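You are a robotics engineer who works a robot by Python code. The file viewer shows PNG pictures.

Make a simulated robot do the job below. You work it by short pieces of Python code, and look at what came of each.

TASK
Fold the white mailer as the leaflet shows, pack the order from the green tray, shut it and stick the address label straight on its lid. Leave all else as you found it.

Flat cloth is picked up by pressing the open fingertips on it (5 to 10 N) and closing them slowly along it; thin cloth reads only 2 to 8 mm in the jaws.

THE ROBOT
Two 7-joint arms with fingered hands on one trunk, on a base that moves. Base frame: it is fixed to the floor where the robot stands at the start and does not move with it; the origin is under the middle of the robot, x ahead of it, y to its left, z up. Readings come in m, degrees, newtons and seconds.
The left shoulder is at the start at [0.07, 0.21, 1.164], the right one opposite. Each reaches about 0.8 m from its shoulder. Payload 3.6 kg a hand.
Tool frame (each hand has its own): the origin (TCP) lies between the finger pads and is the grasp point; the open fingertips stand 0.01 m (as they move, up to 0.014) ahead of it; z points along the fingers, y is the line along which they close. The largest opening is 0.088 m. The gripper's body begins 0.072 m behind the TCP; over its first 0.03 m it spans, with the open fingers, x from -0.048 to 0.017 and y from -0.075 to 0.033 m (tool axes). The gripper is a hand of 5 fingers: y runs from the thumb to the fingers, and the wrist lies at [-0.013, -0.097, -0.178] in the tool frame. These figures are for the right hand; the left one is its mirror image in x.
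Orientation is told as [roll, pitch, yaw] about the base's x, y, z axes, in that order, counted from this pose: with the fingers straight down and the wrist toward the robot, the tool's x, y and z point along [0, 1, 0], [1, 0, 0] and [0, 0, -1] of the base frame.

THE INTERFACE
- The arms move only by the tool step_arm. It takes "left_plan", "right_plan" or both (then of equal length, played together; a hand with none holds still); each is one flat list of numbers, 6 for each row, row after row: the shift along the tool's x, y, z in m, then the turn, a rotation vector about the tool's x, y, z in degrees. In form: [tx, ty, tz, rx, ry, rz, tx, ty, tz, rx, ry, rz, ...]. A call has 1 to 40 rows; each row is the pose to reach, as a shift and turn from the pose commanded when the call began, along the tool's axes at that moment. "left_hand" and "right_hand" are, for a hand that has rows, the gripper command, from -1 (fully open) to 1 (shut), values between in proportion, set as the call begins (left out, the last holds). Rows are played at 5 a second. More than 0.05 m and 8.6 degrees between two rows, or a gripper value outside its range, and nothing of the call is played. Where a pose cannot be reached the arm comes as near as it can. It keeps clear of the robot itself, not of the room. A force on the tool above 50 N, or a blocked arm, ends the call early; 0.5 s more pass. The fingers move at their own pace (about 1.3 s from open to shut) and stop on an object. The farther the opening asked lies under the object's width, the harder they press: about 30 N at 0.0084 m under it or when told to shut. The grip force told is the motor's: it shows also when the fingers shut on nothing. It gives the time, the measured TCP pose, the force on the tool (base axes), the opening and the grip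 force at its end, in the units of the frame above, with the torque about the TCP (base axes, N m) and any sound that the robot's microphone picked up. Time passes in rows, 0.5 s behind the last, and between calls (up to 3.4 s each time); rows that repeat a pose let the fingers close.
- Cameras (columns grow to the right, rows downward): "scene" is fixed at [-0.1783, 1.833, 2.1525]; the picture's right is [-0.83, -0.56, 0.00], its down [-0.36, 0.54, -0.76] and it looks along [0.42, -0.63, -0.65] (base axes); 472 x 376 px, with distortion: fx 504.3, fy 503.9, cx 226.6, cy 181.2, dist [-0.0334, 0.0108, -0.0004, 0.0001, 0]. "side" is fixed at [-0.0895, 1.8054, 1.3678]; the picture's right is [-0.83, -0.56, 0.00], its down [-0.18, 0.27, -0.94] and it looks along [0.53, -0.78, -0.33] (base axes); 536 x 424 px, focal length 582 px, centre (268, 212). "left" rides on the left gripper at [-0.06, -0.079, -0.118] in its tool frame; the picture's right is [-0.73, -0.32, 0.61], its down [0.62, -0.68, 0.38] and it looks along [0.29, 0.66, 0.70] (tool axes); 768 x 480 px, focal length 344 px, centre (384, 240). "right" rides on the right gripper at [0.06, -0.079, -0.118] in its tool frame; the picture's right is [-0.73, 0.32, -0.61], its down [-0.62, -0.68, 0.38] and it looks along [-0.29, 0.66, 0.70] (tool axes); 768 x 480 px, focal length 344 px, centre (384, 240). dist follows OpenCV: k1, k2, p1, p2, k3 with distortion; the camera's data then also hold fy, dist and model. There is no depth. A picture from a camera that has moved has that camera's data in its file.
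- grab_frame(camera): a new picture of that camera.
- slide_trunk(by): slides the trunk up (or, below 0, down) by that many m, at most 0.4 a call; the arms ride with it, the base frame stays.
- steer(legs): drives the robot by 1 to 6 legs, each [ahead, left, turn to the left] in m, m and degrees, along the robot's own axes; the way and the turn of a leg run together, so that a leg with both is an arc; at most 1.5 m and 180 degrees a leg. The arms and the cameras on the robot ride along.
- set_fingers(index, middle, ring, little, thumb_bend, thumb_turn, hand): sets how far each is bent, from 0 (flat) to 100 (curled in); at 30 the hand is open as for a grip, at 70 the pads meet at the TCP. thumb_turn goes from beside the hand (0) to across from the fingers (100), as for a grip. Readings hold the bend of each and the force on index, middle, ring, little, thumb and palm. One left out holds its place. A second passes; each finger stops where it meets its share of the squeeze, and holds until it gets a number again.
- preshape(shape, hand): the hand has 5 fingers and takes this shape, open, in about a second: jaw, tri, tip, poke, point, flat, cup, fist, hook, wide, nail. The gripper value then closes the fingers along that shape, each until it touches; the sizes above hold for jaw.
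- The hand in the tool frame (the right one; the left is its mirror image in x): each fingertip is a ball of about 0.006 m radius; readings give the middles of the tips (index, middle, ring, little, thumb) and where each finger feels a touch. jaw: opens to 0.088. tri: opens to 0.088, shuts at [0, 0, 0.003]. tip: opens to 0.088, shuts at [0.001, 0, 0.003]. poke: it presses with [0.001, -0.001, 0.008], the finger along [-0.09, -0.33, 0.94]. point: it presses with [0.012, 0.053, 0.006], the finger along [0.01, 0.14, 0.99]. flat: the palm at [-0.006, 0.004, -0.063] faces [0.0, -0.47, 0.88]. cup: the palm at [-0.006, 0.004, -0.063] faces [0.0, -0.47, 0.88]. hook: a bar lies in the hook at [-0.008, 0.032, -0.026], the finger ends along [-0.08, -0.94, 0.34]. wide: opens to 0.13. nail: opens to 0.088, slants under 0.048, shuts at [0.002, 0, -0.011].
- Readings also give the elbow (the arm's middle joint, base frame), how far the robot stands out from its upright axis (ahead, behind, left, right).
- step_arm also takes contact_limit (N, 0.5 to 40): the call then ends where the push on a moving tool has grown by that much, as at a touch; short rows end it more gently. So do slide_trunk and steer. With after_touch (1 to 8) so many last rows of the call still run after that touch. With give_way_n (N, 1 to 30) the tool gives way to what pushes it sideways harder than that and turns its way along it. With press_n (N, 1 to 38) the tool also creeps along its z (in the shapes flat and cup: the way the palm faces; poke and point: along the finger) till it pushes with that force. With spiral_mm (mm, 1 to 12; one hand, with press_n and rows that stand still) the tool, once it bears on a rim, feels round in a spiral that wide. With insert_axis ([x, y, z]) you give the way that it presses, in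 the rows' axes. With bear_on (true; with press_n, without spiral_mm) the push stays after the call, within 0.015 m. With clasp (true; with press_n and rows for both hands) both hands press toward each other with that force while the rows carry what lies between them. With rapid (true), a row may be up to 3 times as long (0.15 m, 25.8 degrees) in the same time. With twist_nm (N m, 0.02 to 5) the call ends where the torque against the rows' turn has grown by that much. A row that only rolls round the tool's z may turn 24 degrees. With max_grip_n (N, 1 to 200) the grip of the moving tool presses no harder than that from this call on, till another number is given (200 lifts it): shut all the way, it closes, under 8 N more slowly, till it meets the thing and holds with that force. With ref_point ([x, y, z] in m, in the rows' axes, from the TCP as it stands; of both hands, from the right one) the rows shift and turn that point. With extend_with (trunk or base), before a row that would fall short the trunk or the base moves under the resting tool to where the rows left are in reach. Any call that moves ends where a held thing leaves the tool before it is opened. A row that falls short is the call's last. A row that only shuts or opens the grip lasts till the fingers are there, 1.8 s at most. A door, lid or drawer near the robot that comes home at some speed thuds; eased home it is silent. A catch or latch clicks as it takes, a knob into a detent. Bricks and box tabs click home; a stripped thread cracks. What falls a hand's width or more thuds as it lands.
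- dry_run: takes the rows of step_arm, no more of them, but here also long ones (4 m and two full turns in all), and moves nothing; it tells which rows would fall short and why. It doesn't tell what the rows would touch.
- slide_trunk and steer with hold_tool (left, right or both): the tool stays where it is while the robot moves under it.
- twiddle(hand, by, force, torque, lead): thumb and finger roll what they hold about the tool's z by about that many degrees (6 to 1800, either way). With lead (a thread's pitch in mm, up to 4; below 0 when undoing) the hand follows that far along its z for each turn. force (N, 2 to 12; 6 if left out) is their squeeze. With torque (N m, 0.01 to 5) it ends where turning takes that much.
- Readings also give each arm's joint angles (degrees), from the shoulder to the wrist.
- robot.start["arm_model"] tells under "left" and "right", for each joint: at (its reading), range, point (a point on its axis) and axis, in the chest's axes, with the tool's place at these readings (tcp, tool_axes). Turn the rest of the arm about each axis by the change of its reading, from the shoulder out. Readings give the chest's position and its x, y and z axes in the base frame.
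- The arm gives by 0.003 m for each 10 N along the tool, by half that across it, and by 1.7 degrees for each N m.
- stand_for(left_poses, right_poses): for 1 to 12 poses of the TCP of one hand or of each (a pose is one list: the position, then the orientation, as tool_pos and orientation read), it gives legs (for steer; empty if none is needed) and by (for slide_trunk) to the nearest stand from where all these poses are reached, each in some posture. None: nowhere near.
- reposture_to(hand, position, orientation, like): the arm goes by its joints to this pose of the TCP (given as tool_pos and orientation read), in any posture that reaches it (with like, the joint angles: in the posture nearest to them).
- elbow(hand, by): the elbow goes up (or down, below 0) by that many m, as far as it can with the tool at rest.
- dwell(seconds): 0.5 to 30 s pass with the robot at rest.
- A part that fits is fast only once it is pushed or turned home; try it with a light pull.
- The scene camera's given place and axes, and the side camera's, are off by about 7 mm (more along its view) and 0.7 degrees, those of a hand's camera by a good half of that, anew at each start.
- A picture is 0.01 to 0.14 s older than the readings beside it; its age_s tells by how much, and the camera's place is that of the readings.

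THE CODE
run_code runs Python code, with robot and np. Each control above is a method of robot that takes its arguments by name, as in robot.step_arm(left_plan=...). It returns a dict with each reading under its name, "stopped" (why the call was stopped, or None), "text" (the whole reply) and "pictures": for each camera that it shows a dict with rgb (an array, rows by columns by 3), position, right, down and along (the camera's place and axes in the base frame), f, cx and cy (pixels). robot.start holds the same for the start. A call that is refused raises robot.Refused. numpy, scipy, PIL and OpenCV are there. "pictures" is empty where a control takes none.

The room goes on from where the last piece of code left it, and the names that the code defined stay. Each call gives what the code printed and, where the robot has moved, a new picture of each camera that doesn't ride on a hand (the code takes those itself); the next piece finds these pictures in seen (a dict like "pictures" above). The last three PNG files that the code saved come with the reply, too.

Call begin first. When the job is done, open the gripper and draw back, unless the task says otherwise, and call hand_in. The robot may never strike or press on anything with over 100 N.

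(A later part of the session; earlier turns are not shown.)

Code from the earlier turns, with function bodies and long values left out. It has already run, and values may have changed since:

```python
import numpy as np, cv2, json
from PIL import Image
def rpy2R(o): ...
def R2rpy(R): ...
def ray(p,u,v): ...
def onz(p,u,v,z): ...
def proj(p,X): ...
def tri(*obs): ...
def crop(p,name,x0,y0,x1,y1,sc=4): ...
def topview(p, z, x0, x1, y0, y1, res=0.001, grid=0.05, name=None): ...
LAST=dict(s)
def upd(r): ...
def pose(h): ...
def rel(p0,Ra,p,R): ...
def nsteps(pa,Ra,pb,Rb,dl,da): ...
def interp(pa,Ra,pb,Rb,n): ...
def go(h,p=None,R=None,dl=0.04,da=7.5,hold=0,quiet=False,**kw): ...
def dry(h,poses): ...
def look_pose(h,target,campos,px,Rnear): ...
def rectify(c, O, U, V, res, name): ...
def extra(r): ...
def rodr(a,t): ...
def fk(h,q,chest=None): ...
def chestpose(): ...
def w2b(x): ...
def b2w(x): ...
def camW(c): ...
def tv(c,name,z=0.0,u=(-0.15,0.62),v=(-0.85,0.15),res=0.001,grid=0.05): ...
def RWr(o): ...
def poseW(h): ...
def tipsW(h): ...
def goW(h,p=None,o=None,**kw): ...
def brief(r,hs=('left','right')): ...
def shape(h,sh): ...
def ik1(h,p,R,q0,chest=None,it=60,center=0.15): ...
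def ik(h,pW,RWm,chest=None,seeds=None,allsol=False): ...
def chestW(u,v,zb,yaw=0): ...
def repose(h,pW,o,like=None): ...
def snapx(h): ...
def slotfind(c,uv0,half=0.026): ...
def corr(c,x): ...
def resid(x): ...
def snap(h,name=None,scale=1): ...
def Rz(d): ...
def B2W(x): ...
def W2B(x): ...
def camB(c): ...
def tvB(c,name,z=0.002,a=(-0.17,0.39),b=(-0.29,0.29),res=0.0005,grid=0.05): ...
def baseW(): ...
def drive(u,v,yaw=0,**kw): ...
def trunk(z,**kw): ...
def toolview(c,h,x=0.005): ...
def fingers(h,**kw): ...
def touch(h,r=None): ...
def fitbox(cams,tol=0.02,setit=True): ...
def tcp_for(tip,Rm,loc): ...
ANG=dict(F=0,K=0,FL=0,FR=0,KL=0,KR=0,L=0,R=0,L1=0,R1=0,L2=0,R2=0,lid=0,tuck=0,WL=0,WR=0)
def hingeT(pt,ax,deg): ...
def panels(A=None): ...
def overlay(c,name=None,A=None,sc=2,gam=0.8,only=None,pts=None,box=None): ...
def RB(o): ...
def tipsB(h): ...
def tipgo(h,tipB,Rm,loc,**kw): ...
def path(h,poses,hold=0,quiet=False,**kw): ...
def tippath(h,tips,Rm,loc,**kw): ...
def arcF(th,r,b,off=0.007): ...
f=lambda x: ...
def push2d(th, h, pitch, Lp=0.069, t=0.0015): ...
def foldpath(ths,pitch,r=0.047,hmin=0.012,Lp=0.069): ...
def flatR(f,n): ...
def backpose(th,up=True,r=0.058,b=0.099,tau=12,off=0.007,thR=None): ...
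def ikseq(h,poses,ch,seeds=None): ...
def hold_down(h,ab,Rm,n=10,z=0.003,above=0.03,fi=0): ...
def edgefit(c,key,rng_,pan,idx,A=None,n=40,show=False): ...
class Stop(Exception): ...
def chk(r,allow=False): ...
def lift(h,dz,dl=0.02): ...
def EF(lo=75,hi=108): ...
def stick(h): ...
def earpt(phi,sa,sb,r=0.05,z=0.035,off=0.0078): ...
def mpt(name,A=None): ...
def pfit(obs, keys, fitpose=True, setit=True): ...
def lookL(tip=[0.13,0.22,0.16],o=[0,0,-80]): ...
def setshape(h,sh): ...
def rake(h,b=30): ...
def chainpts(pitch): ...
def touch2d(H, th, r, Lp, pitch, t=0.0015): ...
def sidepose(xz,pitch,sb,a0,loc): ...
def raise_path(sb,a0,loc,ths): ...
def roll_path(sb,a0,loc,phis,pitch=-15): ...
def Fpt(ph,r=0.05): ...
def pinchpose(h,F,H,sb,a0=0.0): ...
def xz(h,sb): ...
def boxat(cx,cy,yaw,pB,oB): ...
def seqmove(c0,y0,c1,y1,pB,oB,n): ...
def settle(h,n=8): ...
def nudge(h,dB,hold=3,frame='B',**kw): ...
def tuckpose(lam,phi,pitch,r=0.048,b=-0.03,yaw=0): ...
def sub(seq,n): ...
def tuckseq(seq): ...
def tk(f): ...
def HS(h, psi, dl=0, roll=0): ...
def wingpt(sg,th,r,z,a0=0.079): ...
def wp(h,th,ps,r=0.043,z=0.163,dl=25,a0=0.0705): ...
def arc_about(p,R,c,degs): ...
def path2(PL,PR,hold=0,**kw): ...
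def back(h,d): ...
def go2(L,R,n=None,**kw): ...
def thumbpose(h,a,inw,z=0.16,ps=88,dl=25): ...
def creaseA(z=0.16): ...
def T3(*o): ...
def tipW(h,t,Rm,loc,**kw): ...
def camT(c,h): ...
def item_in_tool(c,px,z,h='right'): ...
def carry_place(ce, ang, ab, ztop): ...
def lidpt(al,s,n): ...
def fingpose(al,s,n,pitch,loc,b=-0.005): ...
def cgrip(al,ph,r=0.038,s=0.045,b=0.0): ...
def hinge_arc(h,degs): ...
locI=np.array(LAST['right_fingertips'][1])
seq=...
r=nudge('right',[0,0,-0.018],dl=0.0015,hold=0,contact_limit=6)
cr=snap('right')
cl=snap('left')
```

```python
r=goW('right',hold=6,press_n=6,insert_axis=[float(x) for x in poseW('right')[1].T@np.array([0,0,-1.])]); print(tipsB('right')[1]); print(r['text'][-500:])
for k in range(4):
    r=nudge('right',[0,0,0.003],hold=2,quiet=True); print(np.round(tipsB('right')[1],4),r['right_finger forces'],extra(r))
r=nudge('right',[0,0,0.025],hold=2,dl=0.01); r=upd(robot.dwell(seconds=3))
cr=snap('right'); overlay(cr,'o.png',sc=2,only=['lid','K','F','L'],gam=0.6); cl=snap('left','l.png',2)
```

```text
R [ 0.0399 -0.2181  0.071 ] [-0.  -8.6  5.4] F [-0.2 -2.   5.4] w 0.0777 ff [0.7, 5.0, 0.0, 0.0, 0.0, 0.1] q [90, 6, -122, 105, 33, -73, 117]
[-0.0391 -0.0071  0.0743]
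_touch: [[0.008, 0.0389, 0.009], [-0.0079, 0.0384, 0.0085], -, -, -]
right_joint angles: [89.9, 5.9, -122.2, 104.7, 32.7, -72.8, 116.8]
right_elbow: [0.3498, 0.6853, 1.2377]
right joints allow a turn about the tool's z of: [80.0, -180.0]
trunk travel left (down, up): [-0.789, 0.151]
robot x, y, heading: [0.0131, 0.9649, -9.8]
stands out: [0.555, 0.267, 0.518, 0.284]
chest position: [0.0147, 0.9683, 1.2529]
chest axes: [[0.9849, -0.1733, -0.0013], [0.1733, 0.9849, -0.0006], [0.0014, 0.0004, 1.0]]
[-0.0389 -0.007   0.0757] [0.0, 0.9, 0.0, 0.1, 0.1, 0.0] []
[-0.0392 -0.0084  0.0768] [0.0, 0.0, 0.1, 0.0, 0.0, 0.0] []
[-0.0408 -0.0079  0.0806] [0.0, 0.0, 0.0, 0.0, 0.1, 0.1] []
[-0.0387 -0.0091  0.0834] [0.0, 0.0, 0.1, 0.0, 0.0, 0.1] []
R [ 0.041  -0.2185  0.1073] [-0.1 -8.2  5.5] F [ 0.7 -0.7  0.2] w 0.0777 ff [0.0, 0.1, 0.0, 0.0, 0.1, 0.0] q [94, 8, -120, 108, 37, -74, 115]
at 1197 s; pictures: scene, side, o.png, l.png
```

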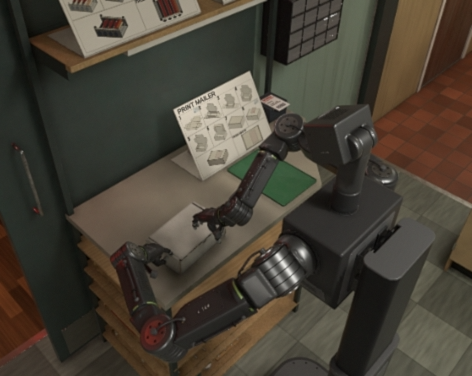

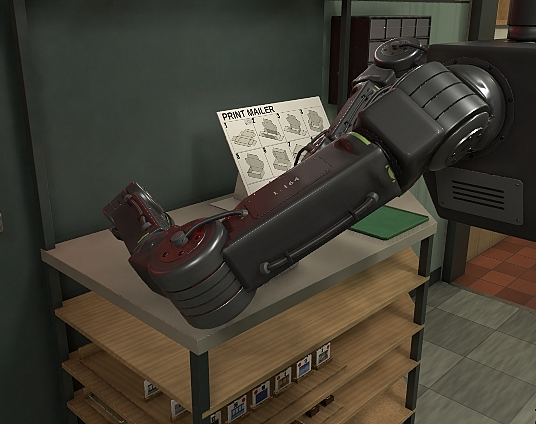

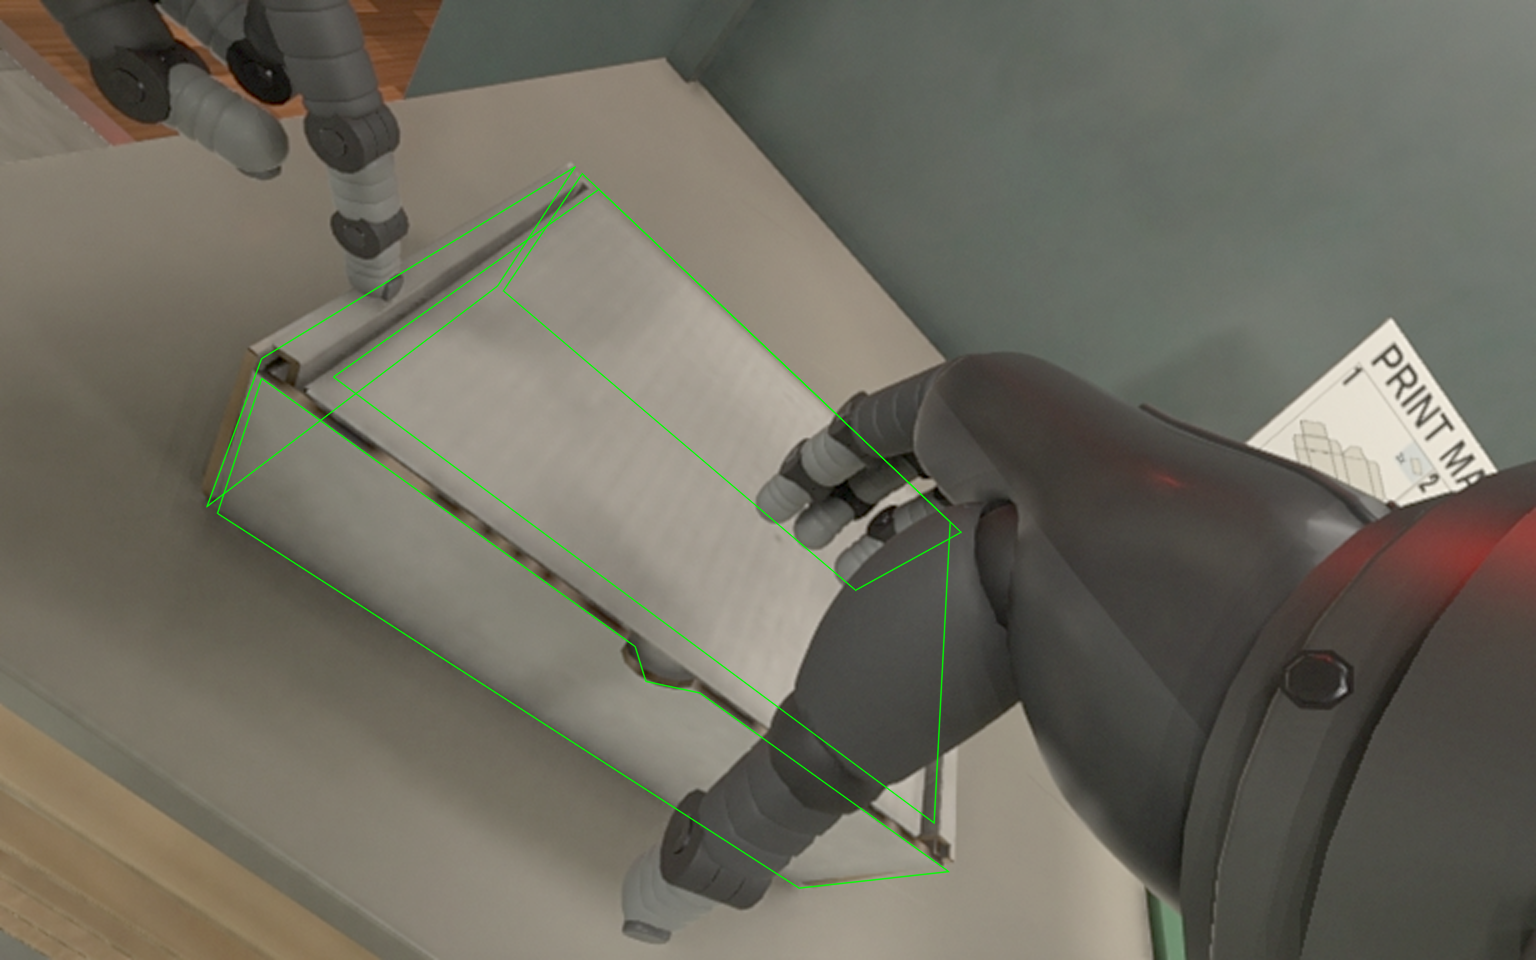

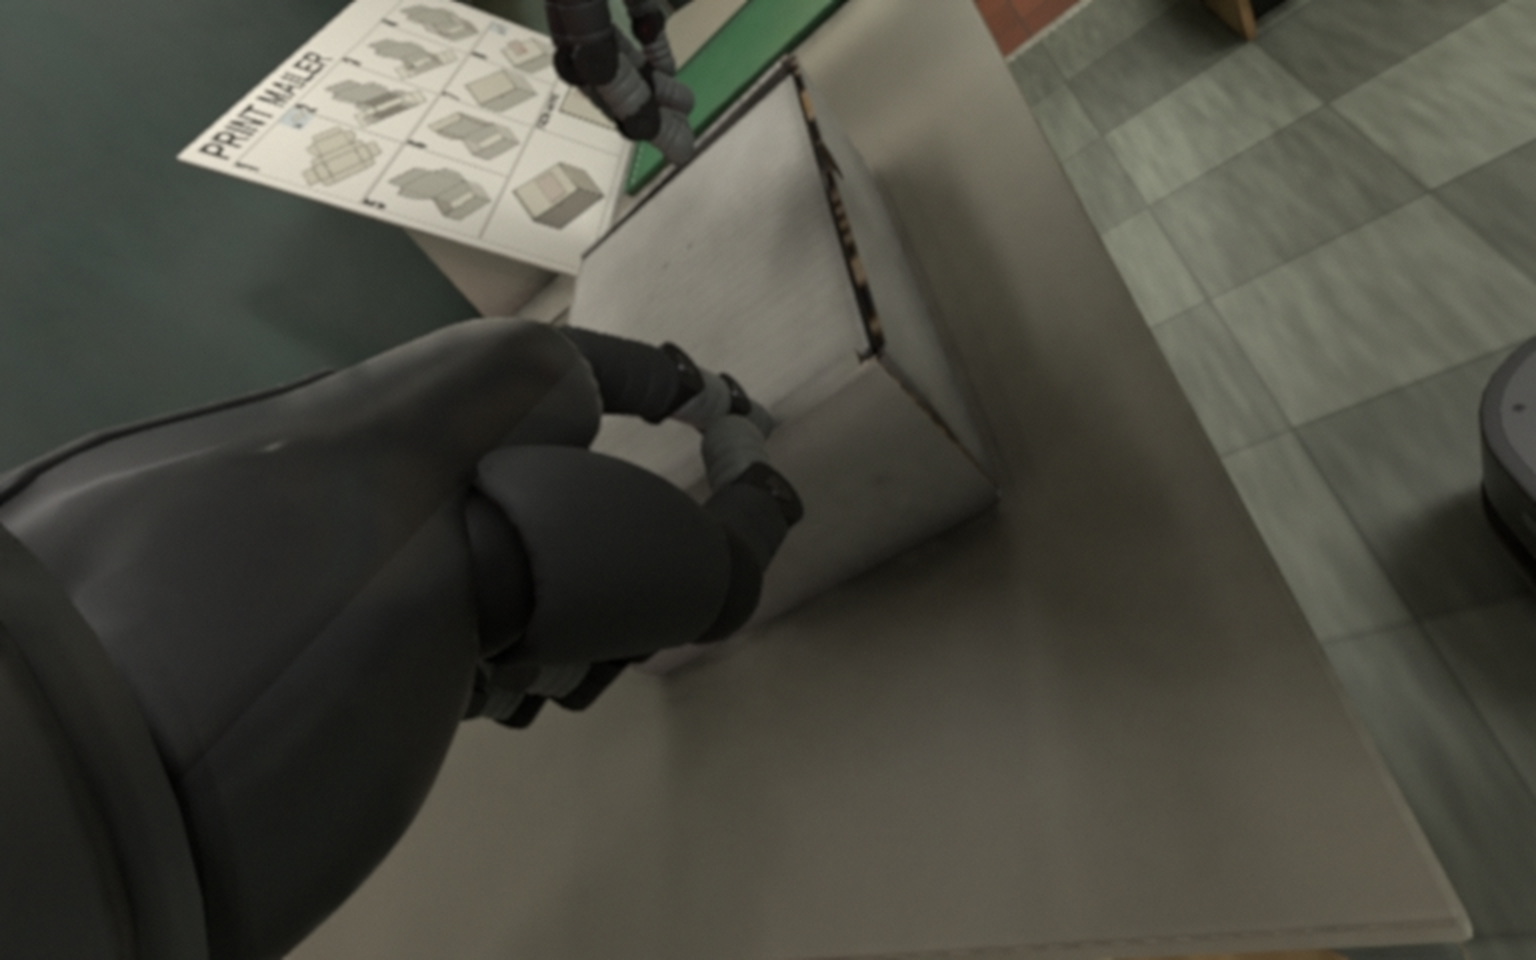

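```python
r=nudge('left',[0,0.003,0.02],hold=0,dl=0.01,quiet=True)
r=goW('left',[0.03,0.03,0.22],RB([0,-15,-60]),quiet=True)
r=goW('right',[0.07,-0.40,0.17],[0,0,45],hold=2,right_hand=-1)
cr=snap('right','r.png',2); cl=snap('left','l.png',2); CL0=(cr,cl)
r=goW('right',[0.06,-0.52,0.22],[0,-10,20],quiet=True)
r=drive(-0.44,-0.72,0); brief(r)
```

```text
R [ 0.071  -0.4005  0.1707] [ 0.1  0.1 44.9] F [-0.4  0.3 -0.1] w 0.0854 ff [0.0, 0.0, 0.0, 0.0, 0.0, 0.0] q [111, 47, -127, 112, 79, -30, 26]
base [-0.441 -0.718  0.2  ] []
L [ 0.0291 -0.4162  0.2222] [  0.  -15.3 -54.4] F [-0.2 -0.2 -0.3] w 0.0001 ff [0.0, 0.0, 0.1, 0.0, 0.0, 0.0] q [24, 82, -25, 110, 115, -49, -43]
R [ 0.0599 -0.9635  0.2173] [-0.2 -9.8 20.1] F [-0.9 -0.3  0. ] w 0.0854 ff [0.0, 0.0, 0.0, 0.0, 0.1, 0.0] q [113, 74, -121, 126, 57, -42, 47]
at 1205 s; pictures: scene, side, r.png, l.png
```

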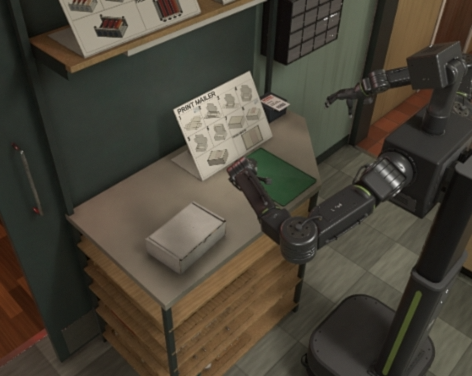

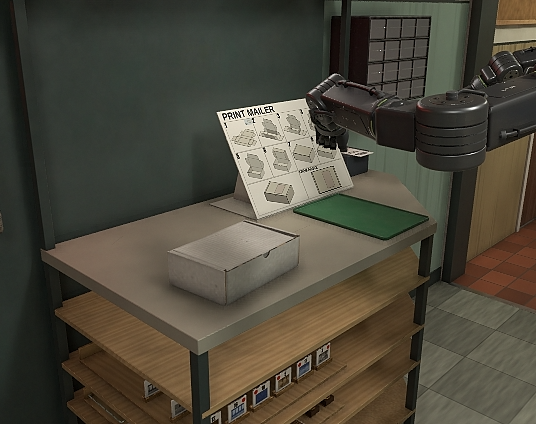

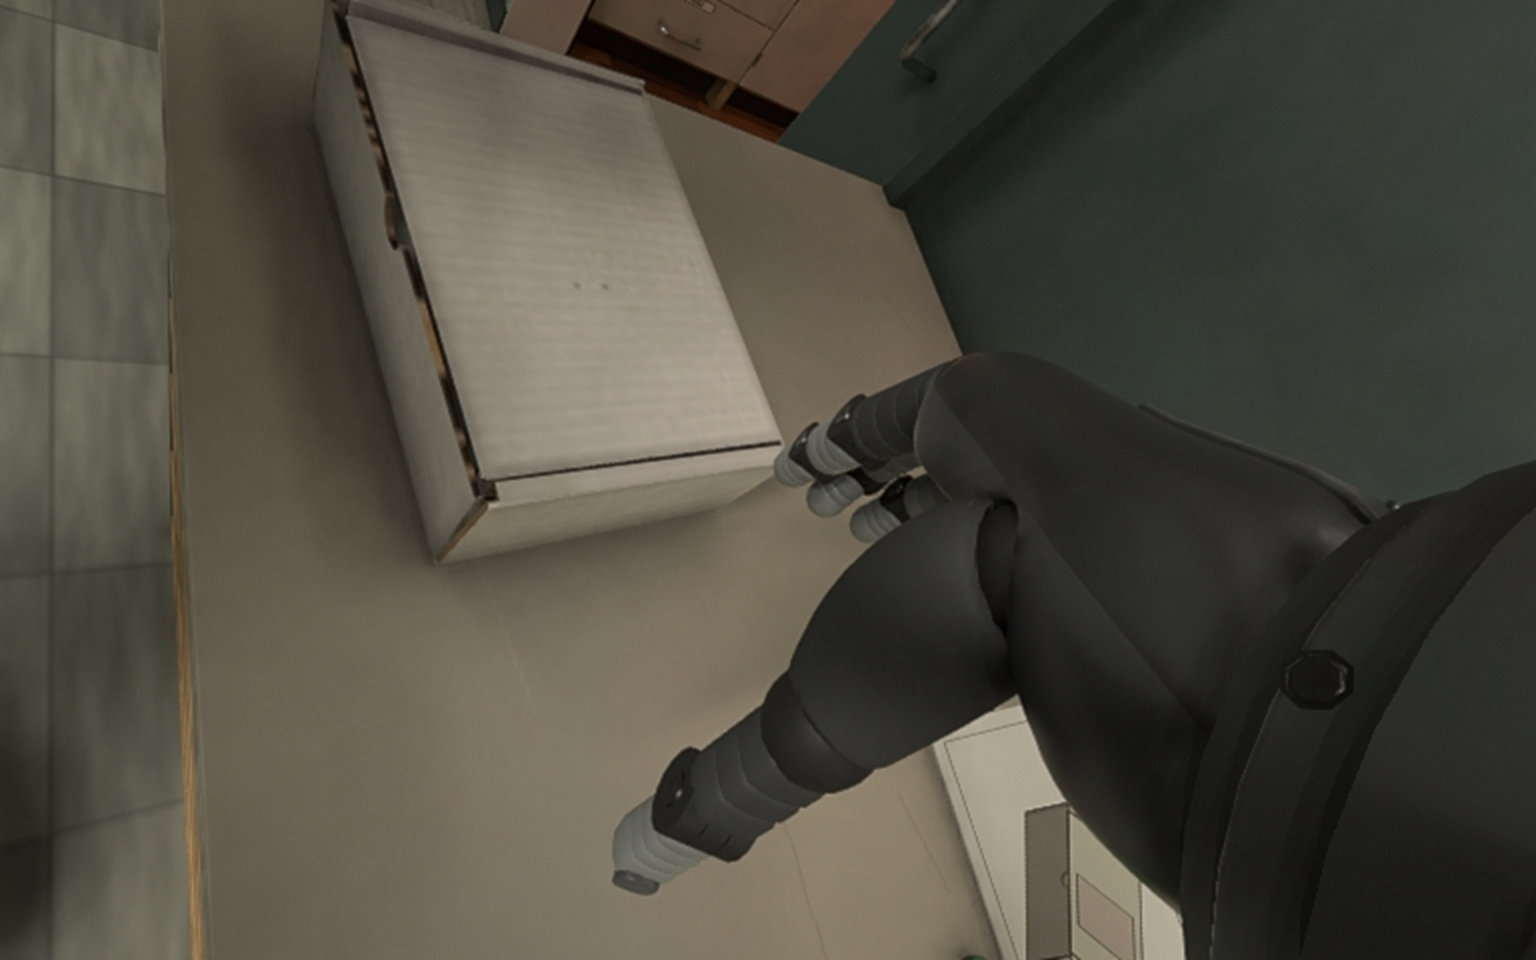

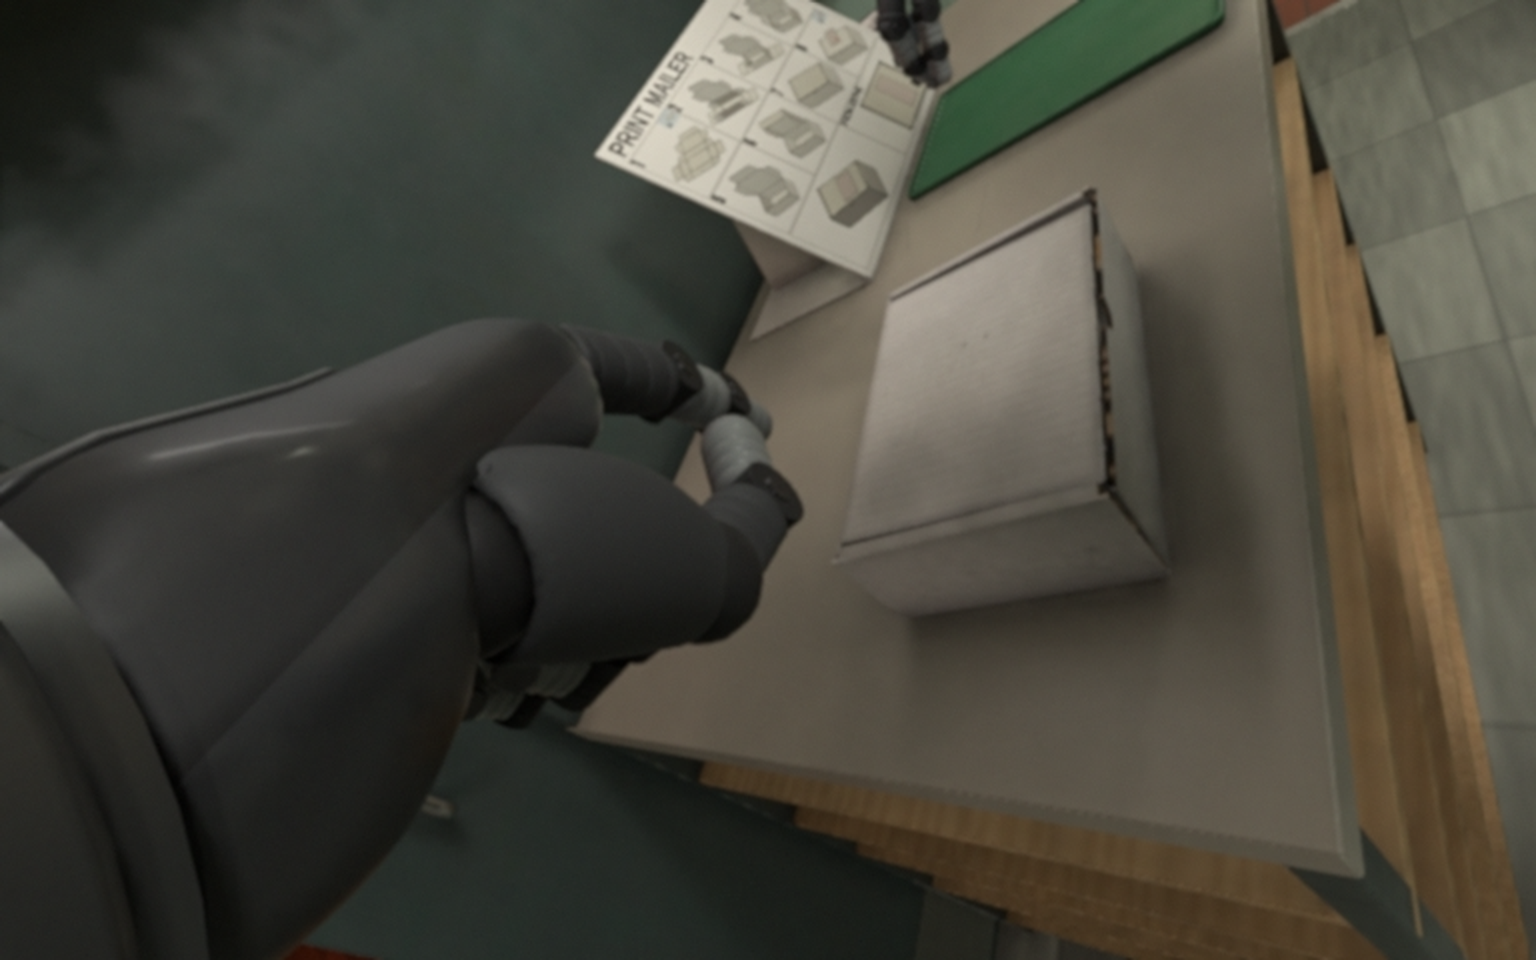

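```python
r=goW('right',[0.12,-1.08,0.2],[0,-25,10],hold=2)
d1=snap('right','r.png',2)
r=goW('right',[0.22,-1.08,0.16],[0,-15,30],hold=2)
d2=snap('right','r2.png',2)
```

```text
R [ 0.1178 -1.0806  0.2021] [  0.1 -24.9  10.1] F [ 0.3 -0.   0.2] w 0.0854 ff [0.0, 0.1, 0.1, 0.0, 0.0, 0.1] q [102, 82, -118, 111, 35, -21, 58]
R [ 0.2218 -1.0808  0.1568] [  0.2 -15.1  29.8] F [-0.3 -0.2  0. ] w 0.0854 ff [0.0, 0.0, 0.1, 0.0, 0.0, 0.0] q [85, 57, -101, 64, 132, -30, -48]
at 1209 s; pictures: scene, side, r.png, r2.png
```

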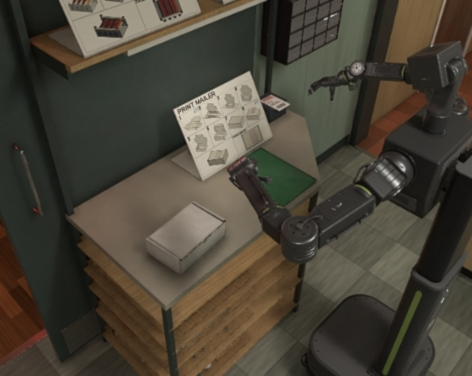

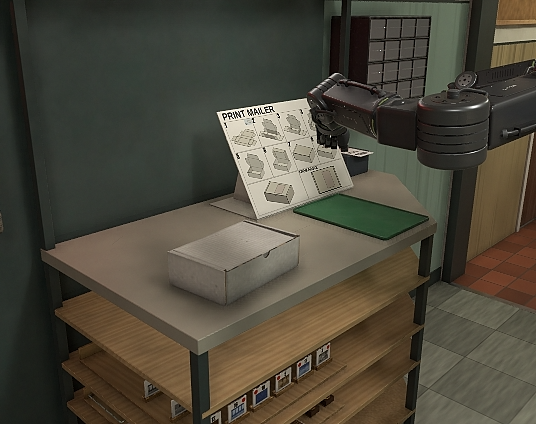

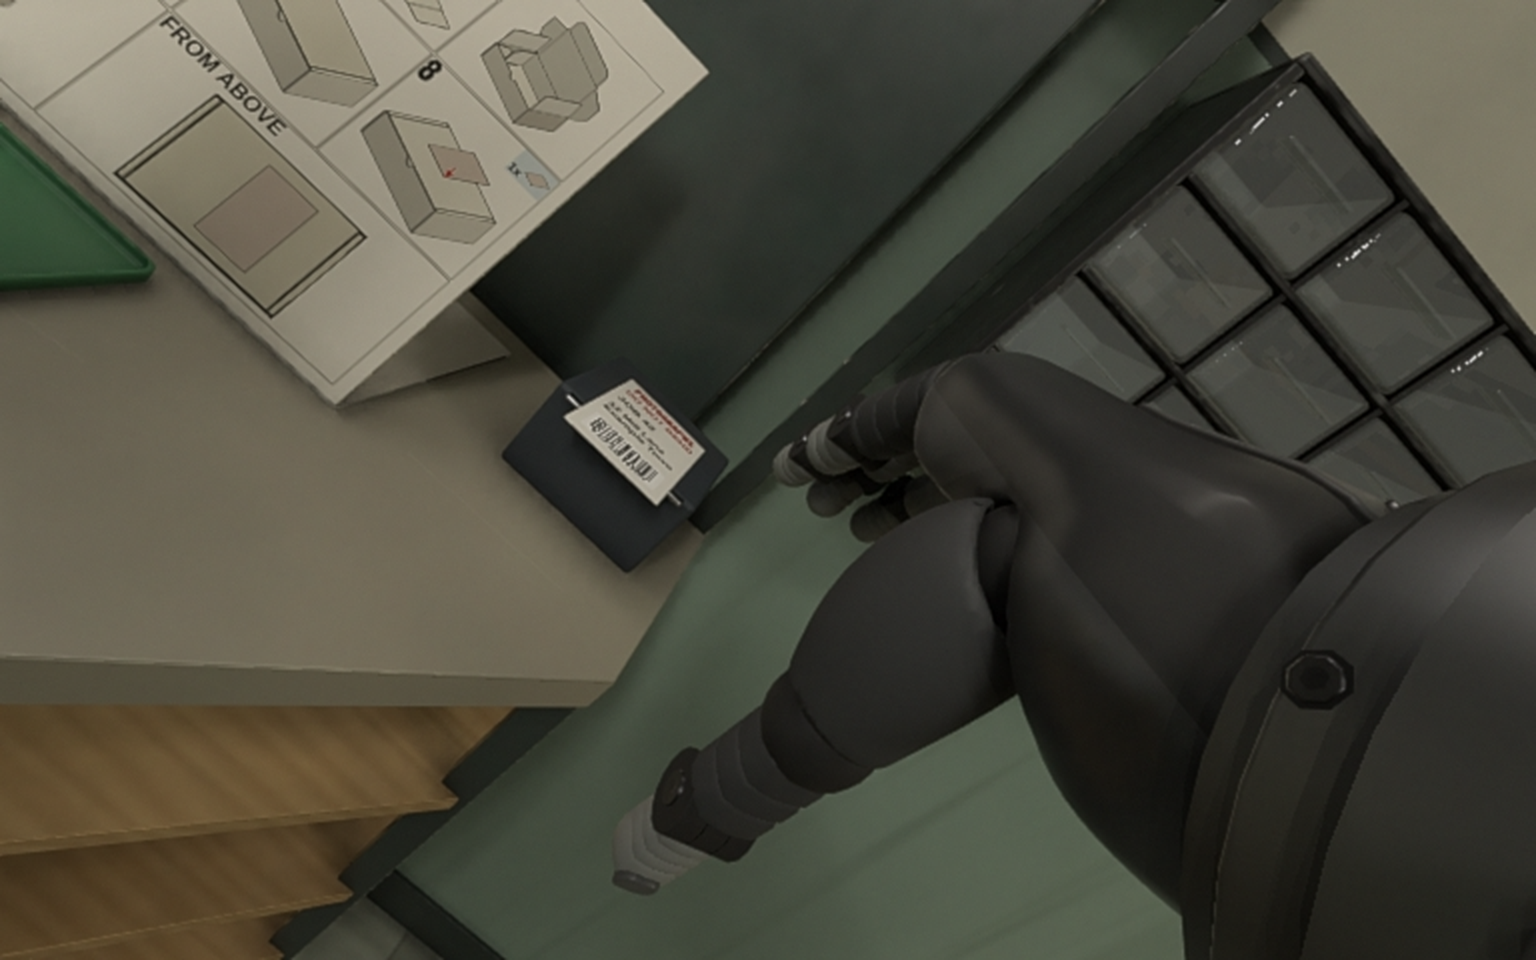

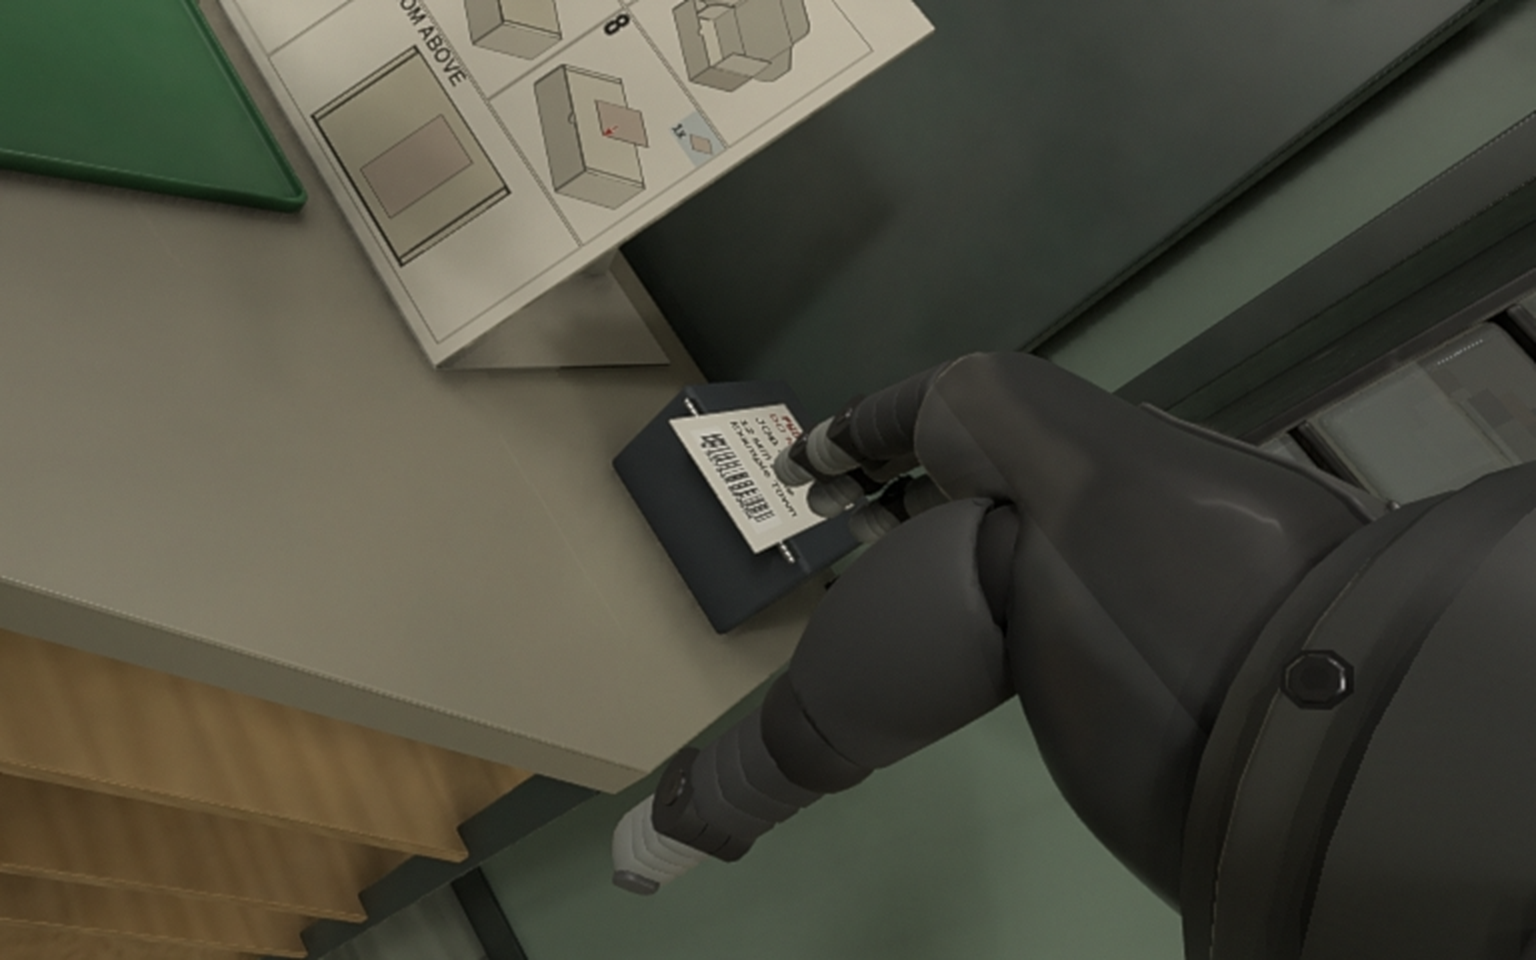

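```python
r=goW('right',[0.25,-1.12,0.17],[0,-30,35],hold=2)
d3=snap('right','r3.png',2)
r=goW('right',[0.25,-1.02,0.10],[0,-40,0],hold=2)
d4=snap('right','r4.png',2)
e1,e2=camW(d1),camW(d2)
for n,o in {'FL':[(e1,564,417),(e2,669,419)],'FR':[(e1,658,505),(e2,757,553)],'BL':[(e1,633,378),(e2,784,404)],'dFLb':[(e1,502,455),(e2,612,464)],'dFRb':[(e1,628,572),(e2,722,633)],'rodL':[(e1,568,395),(e2,686,400)],'rodR':[(e1,681,504),(e2,793,560)],'leafBR':[(e1,337,405),(e2,437,367)],'leafTR':[(e1,708,71),(e2,934,30)],'tabl':[(e1,613,681),(e2,647,771)]}.items():
    X,e=T3(*o); print(n,np.round(X,4),e)
```

```text
R [ 0.2503 -1.1183  0.1717] [  0.  -29.9  34.9] F [-0.2  0.3  0.6] w 0.0854 ff [0.0, 0.1, 0.1, 0.1, 0.1, 0.0] q [68, 50, -72, 41, 147, -46, -81]
R [ 0.2492 -1.0208  0.0979] [ -0.3 -40.    0.1] F [ 0.4 -0.  -0.5] w 0.0854 ff [0.1, 0.0, 0.0, 0.0, 0.0, 0.0] q [66, 51, -96, 80, 150, 34, -60]
FL [ 0.3582 -0.9817  0.0734] [0.0006, 0.0006]
FR [ 0.3588 -1.0593  0.0737] [0.0002, 0.0002]
BL [ 0.4749 -0.9826  0.0738] [0.0002, 0.0002]
dFLb [ 0.3951 -0.962  -0.0025] [0.0005, 0.0005]
dFRb [ 0.3983 -1.0803 -0.0037] [0.0003, 0.0003]
rodL [ 0.3833 -0.9708  0.0724] [0.0001, 0.0001]
rodR [ 0.3835 -1.0704  0.0725] [0.0002, 0.0002]
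leafBR [ 0.3174 -0.8897 -0.0001] [0.0, 0.0]
leafTR [ 0.47   -0.8887  0.2641] [0.0, 0.0]
tabl [ 0.3065 -1.1134 -0.0048] [0.0001, 0.0001]
at 1212 s; pictures: scene, side, r3.png, r4.png
```

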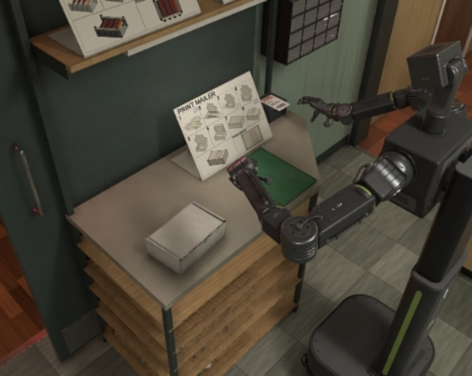

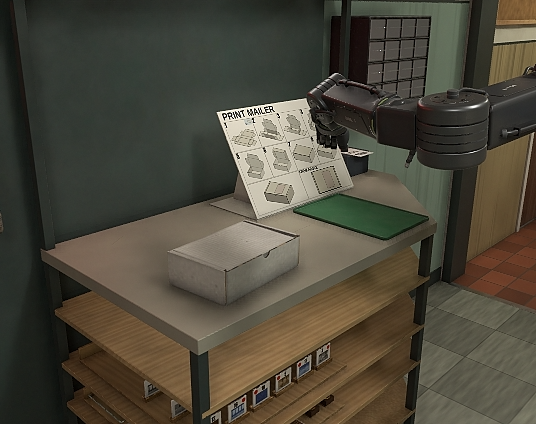

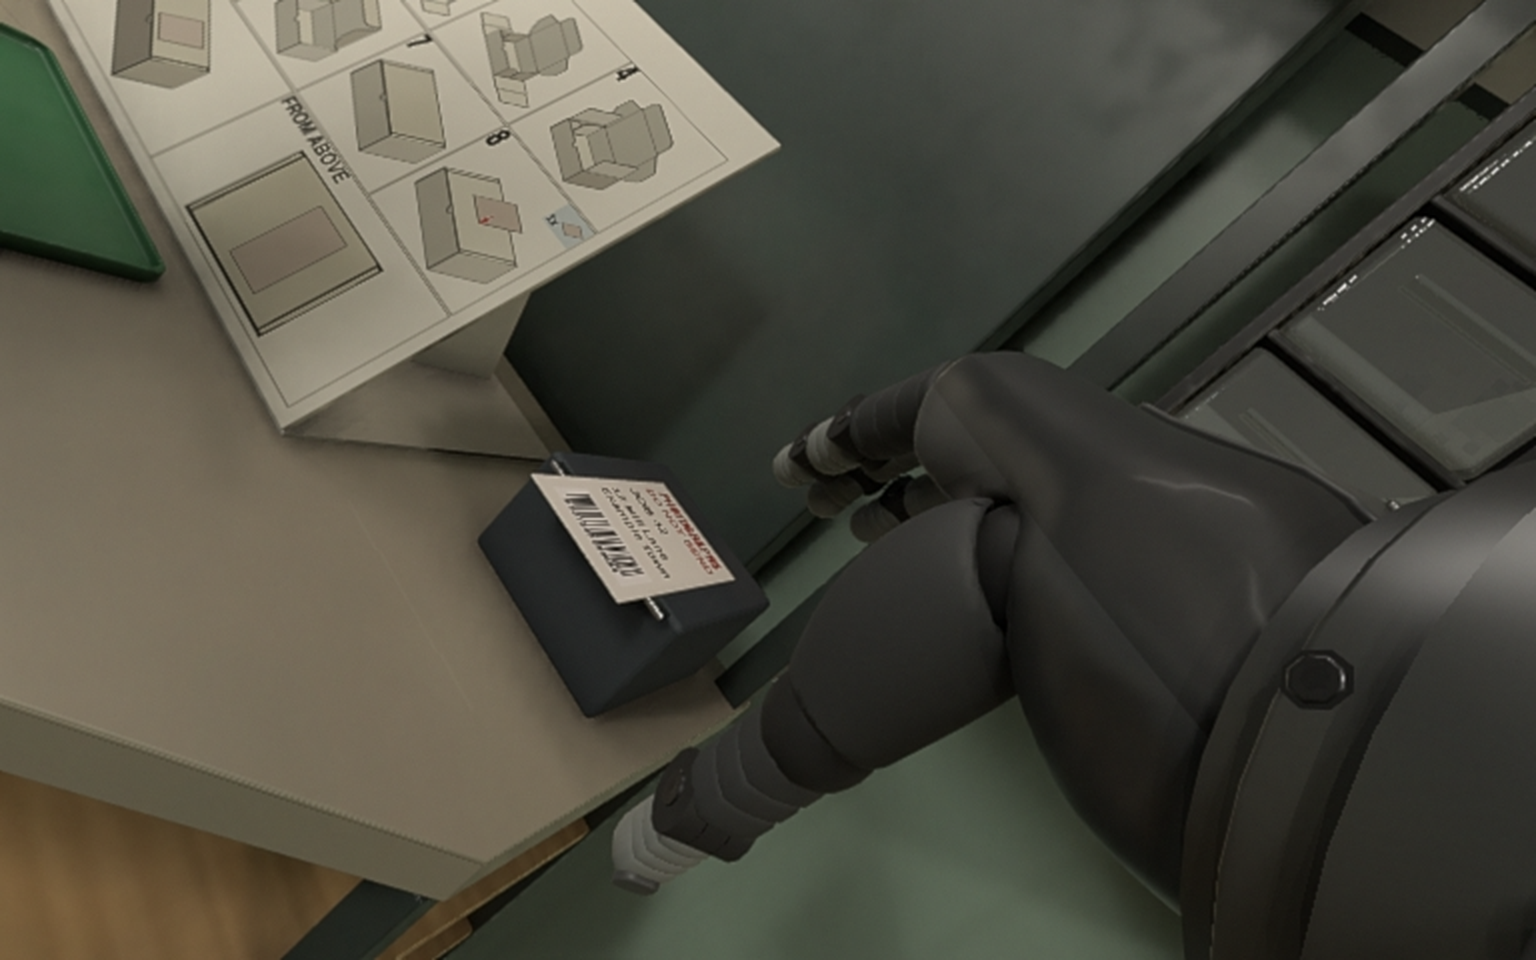

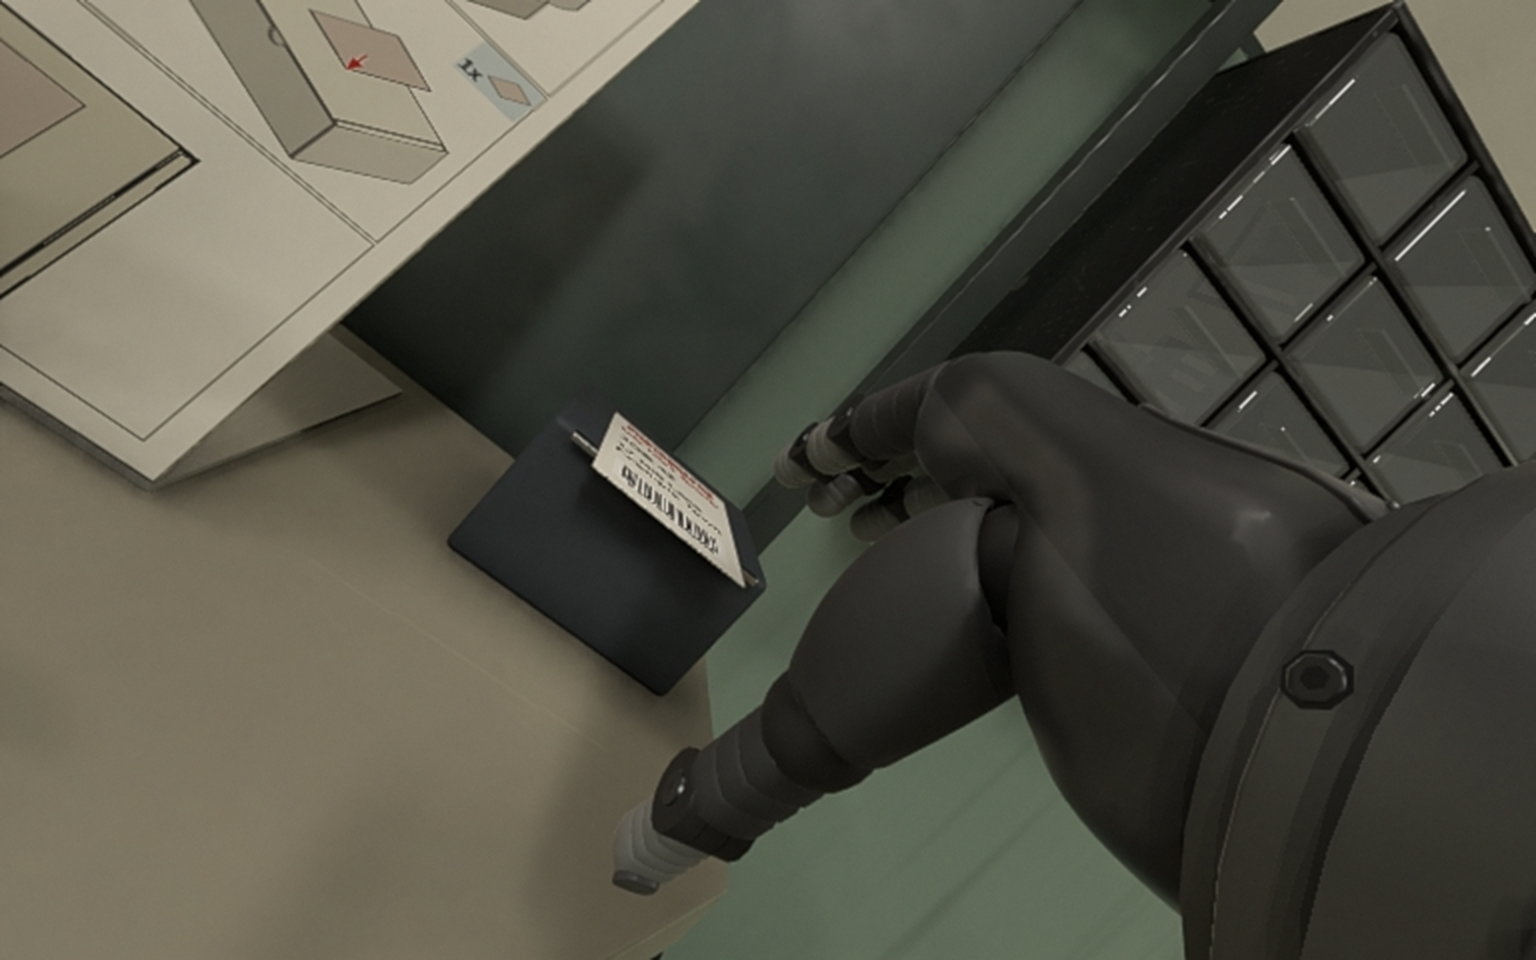

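```python
e3,e4=camW(d3),camW(d4)
LB={}
for n,o in {'FL':[(e1,564,417),(e2,669,419),(e3,530,474),(e4,591,465)],'FR':[(e1,658,505),(e2,757,553),(e3,618,603),(e4,746,588)],'BL':[(e1,633,378),(e2,784,404),(e3,661,482),(e4,617,412)],'BR':[(e1,705,452),(e3,734,580),(e4,721,501)],'rodL':[(e1,568,395),(e2,686,400),(e3,554,462),(e4,574,434)],'rodR':[(e1,681,504),(e2,793,560),(e3,662,617),(e4,756,583)],'dFLb':[(e1,502,455),(e2,612,464),(e3,478,541),(e4,448,544)],'dFRb':[(e1,628,572),(e2,722,633),(e3,591,716),(e4,664,695)]}.items():
    X,e=T3(*o); LB[n]=X; print(n,np.round(X,4),e)
# leaflet top view, rectified
src=np.float32([[187,207],[260,334],[383,271],[305,152]])/2   # FL,FR,BR,BL of the box outline
dst=np.float32([[100,700],[1036,700],[1036,92],[100,92]])
Hm=cv2.getPerspectiveTransform(src,dst); im=cv2.warpPerspective(d3['rgb'],Hm,(1140,800),flags=cv2.INTER_CUBIC); Image.fromarray(np.clip(im*1.4,0,255).astype(np.uint8)).save('lf.png')
crop(d3,'lab.png',250,215,390,315,8)
```

```text
FL [ 0.3589 -0.9811  0.0727] [0.0007, 0.0007, 0.0009, 0.0005]
FR [ 0.3575 -1.0591  0.0739] [0.0004, 0.0007, 0.0011, 0.0003]
BL [ 0.4719 -0.9828  0.0744] [0.0009, 0.0008, 0.0014, 0.0002]
BR [ 0.4746 -1.0596  0.0724] [0.0013, 0.0009, 0.0015]
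rodL [ 0.3846 -0.9702  0.0714] [0.0005, 0.0001, 0.0006, 0.0005]
rodR [ 0.3828 -1.0705  0.0723] [0.0003, 0.0007, 0.0006, 0.0004]
dFLb [ 0.3944 -0.9619 -0.0024] [0.0007, 0.0006, 0.0008, 0.0004]
dFRb [ 0.3929 -1.0801  0.    ] [0.0002, 0.0009, 0.0004, 0.0004]
at 1212 s; pictures: lf.png, lab.png
```

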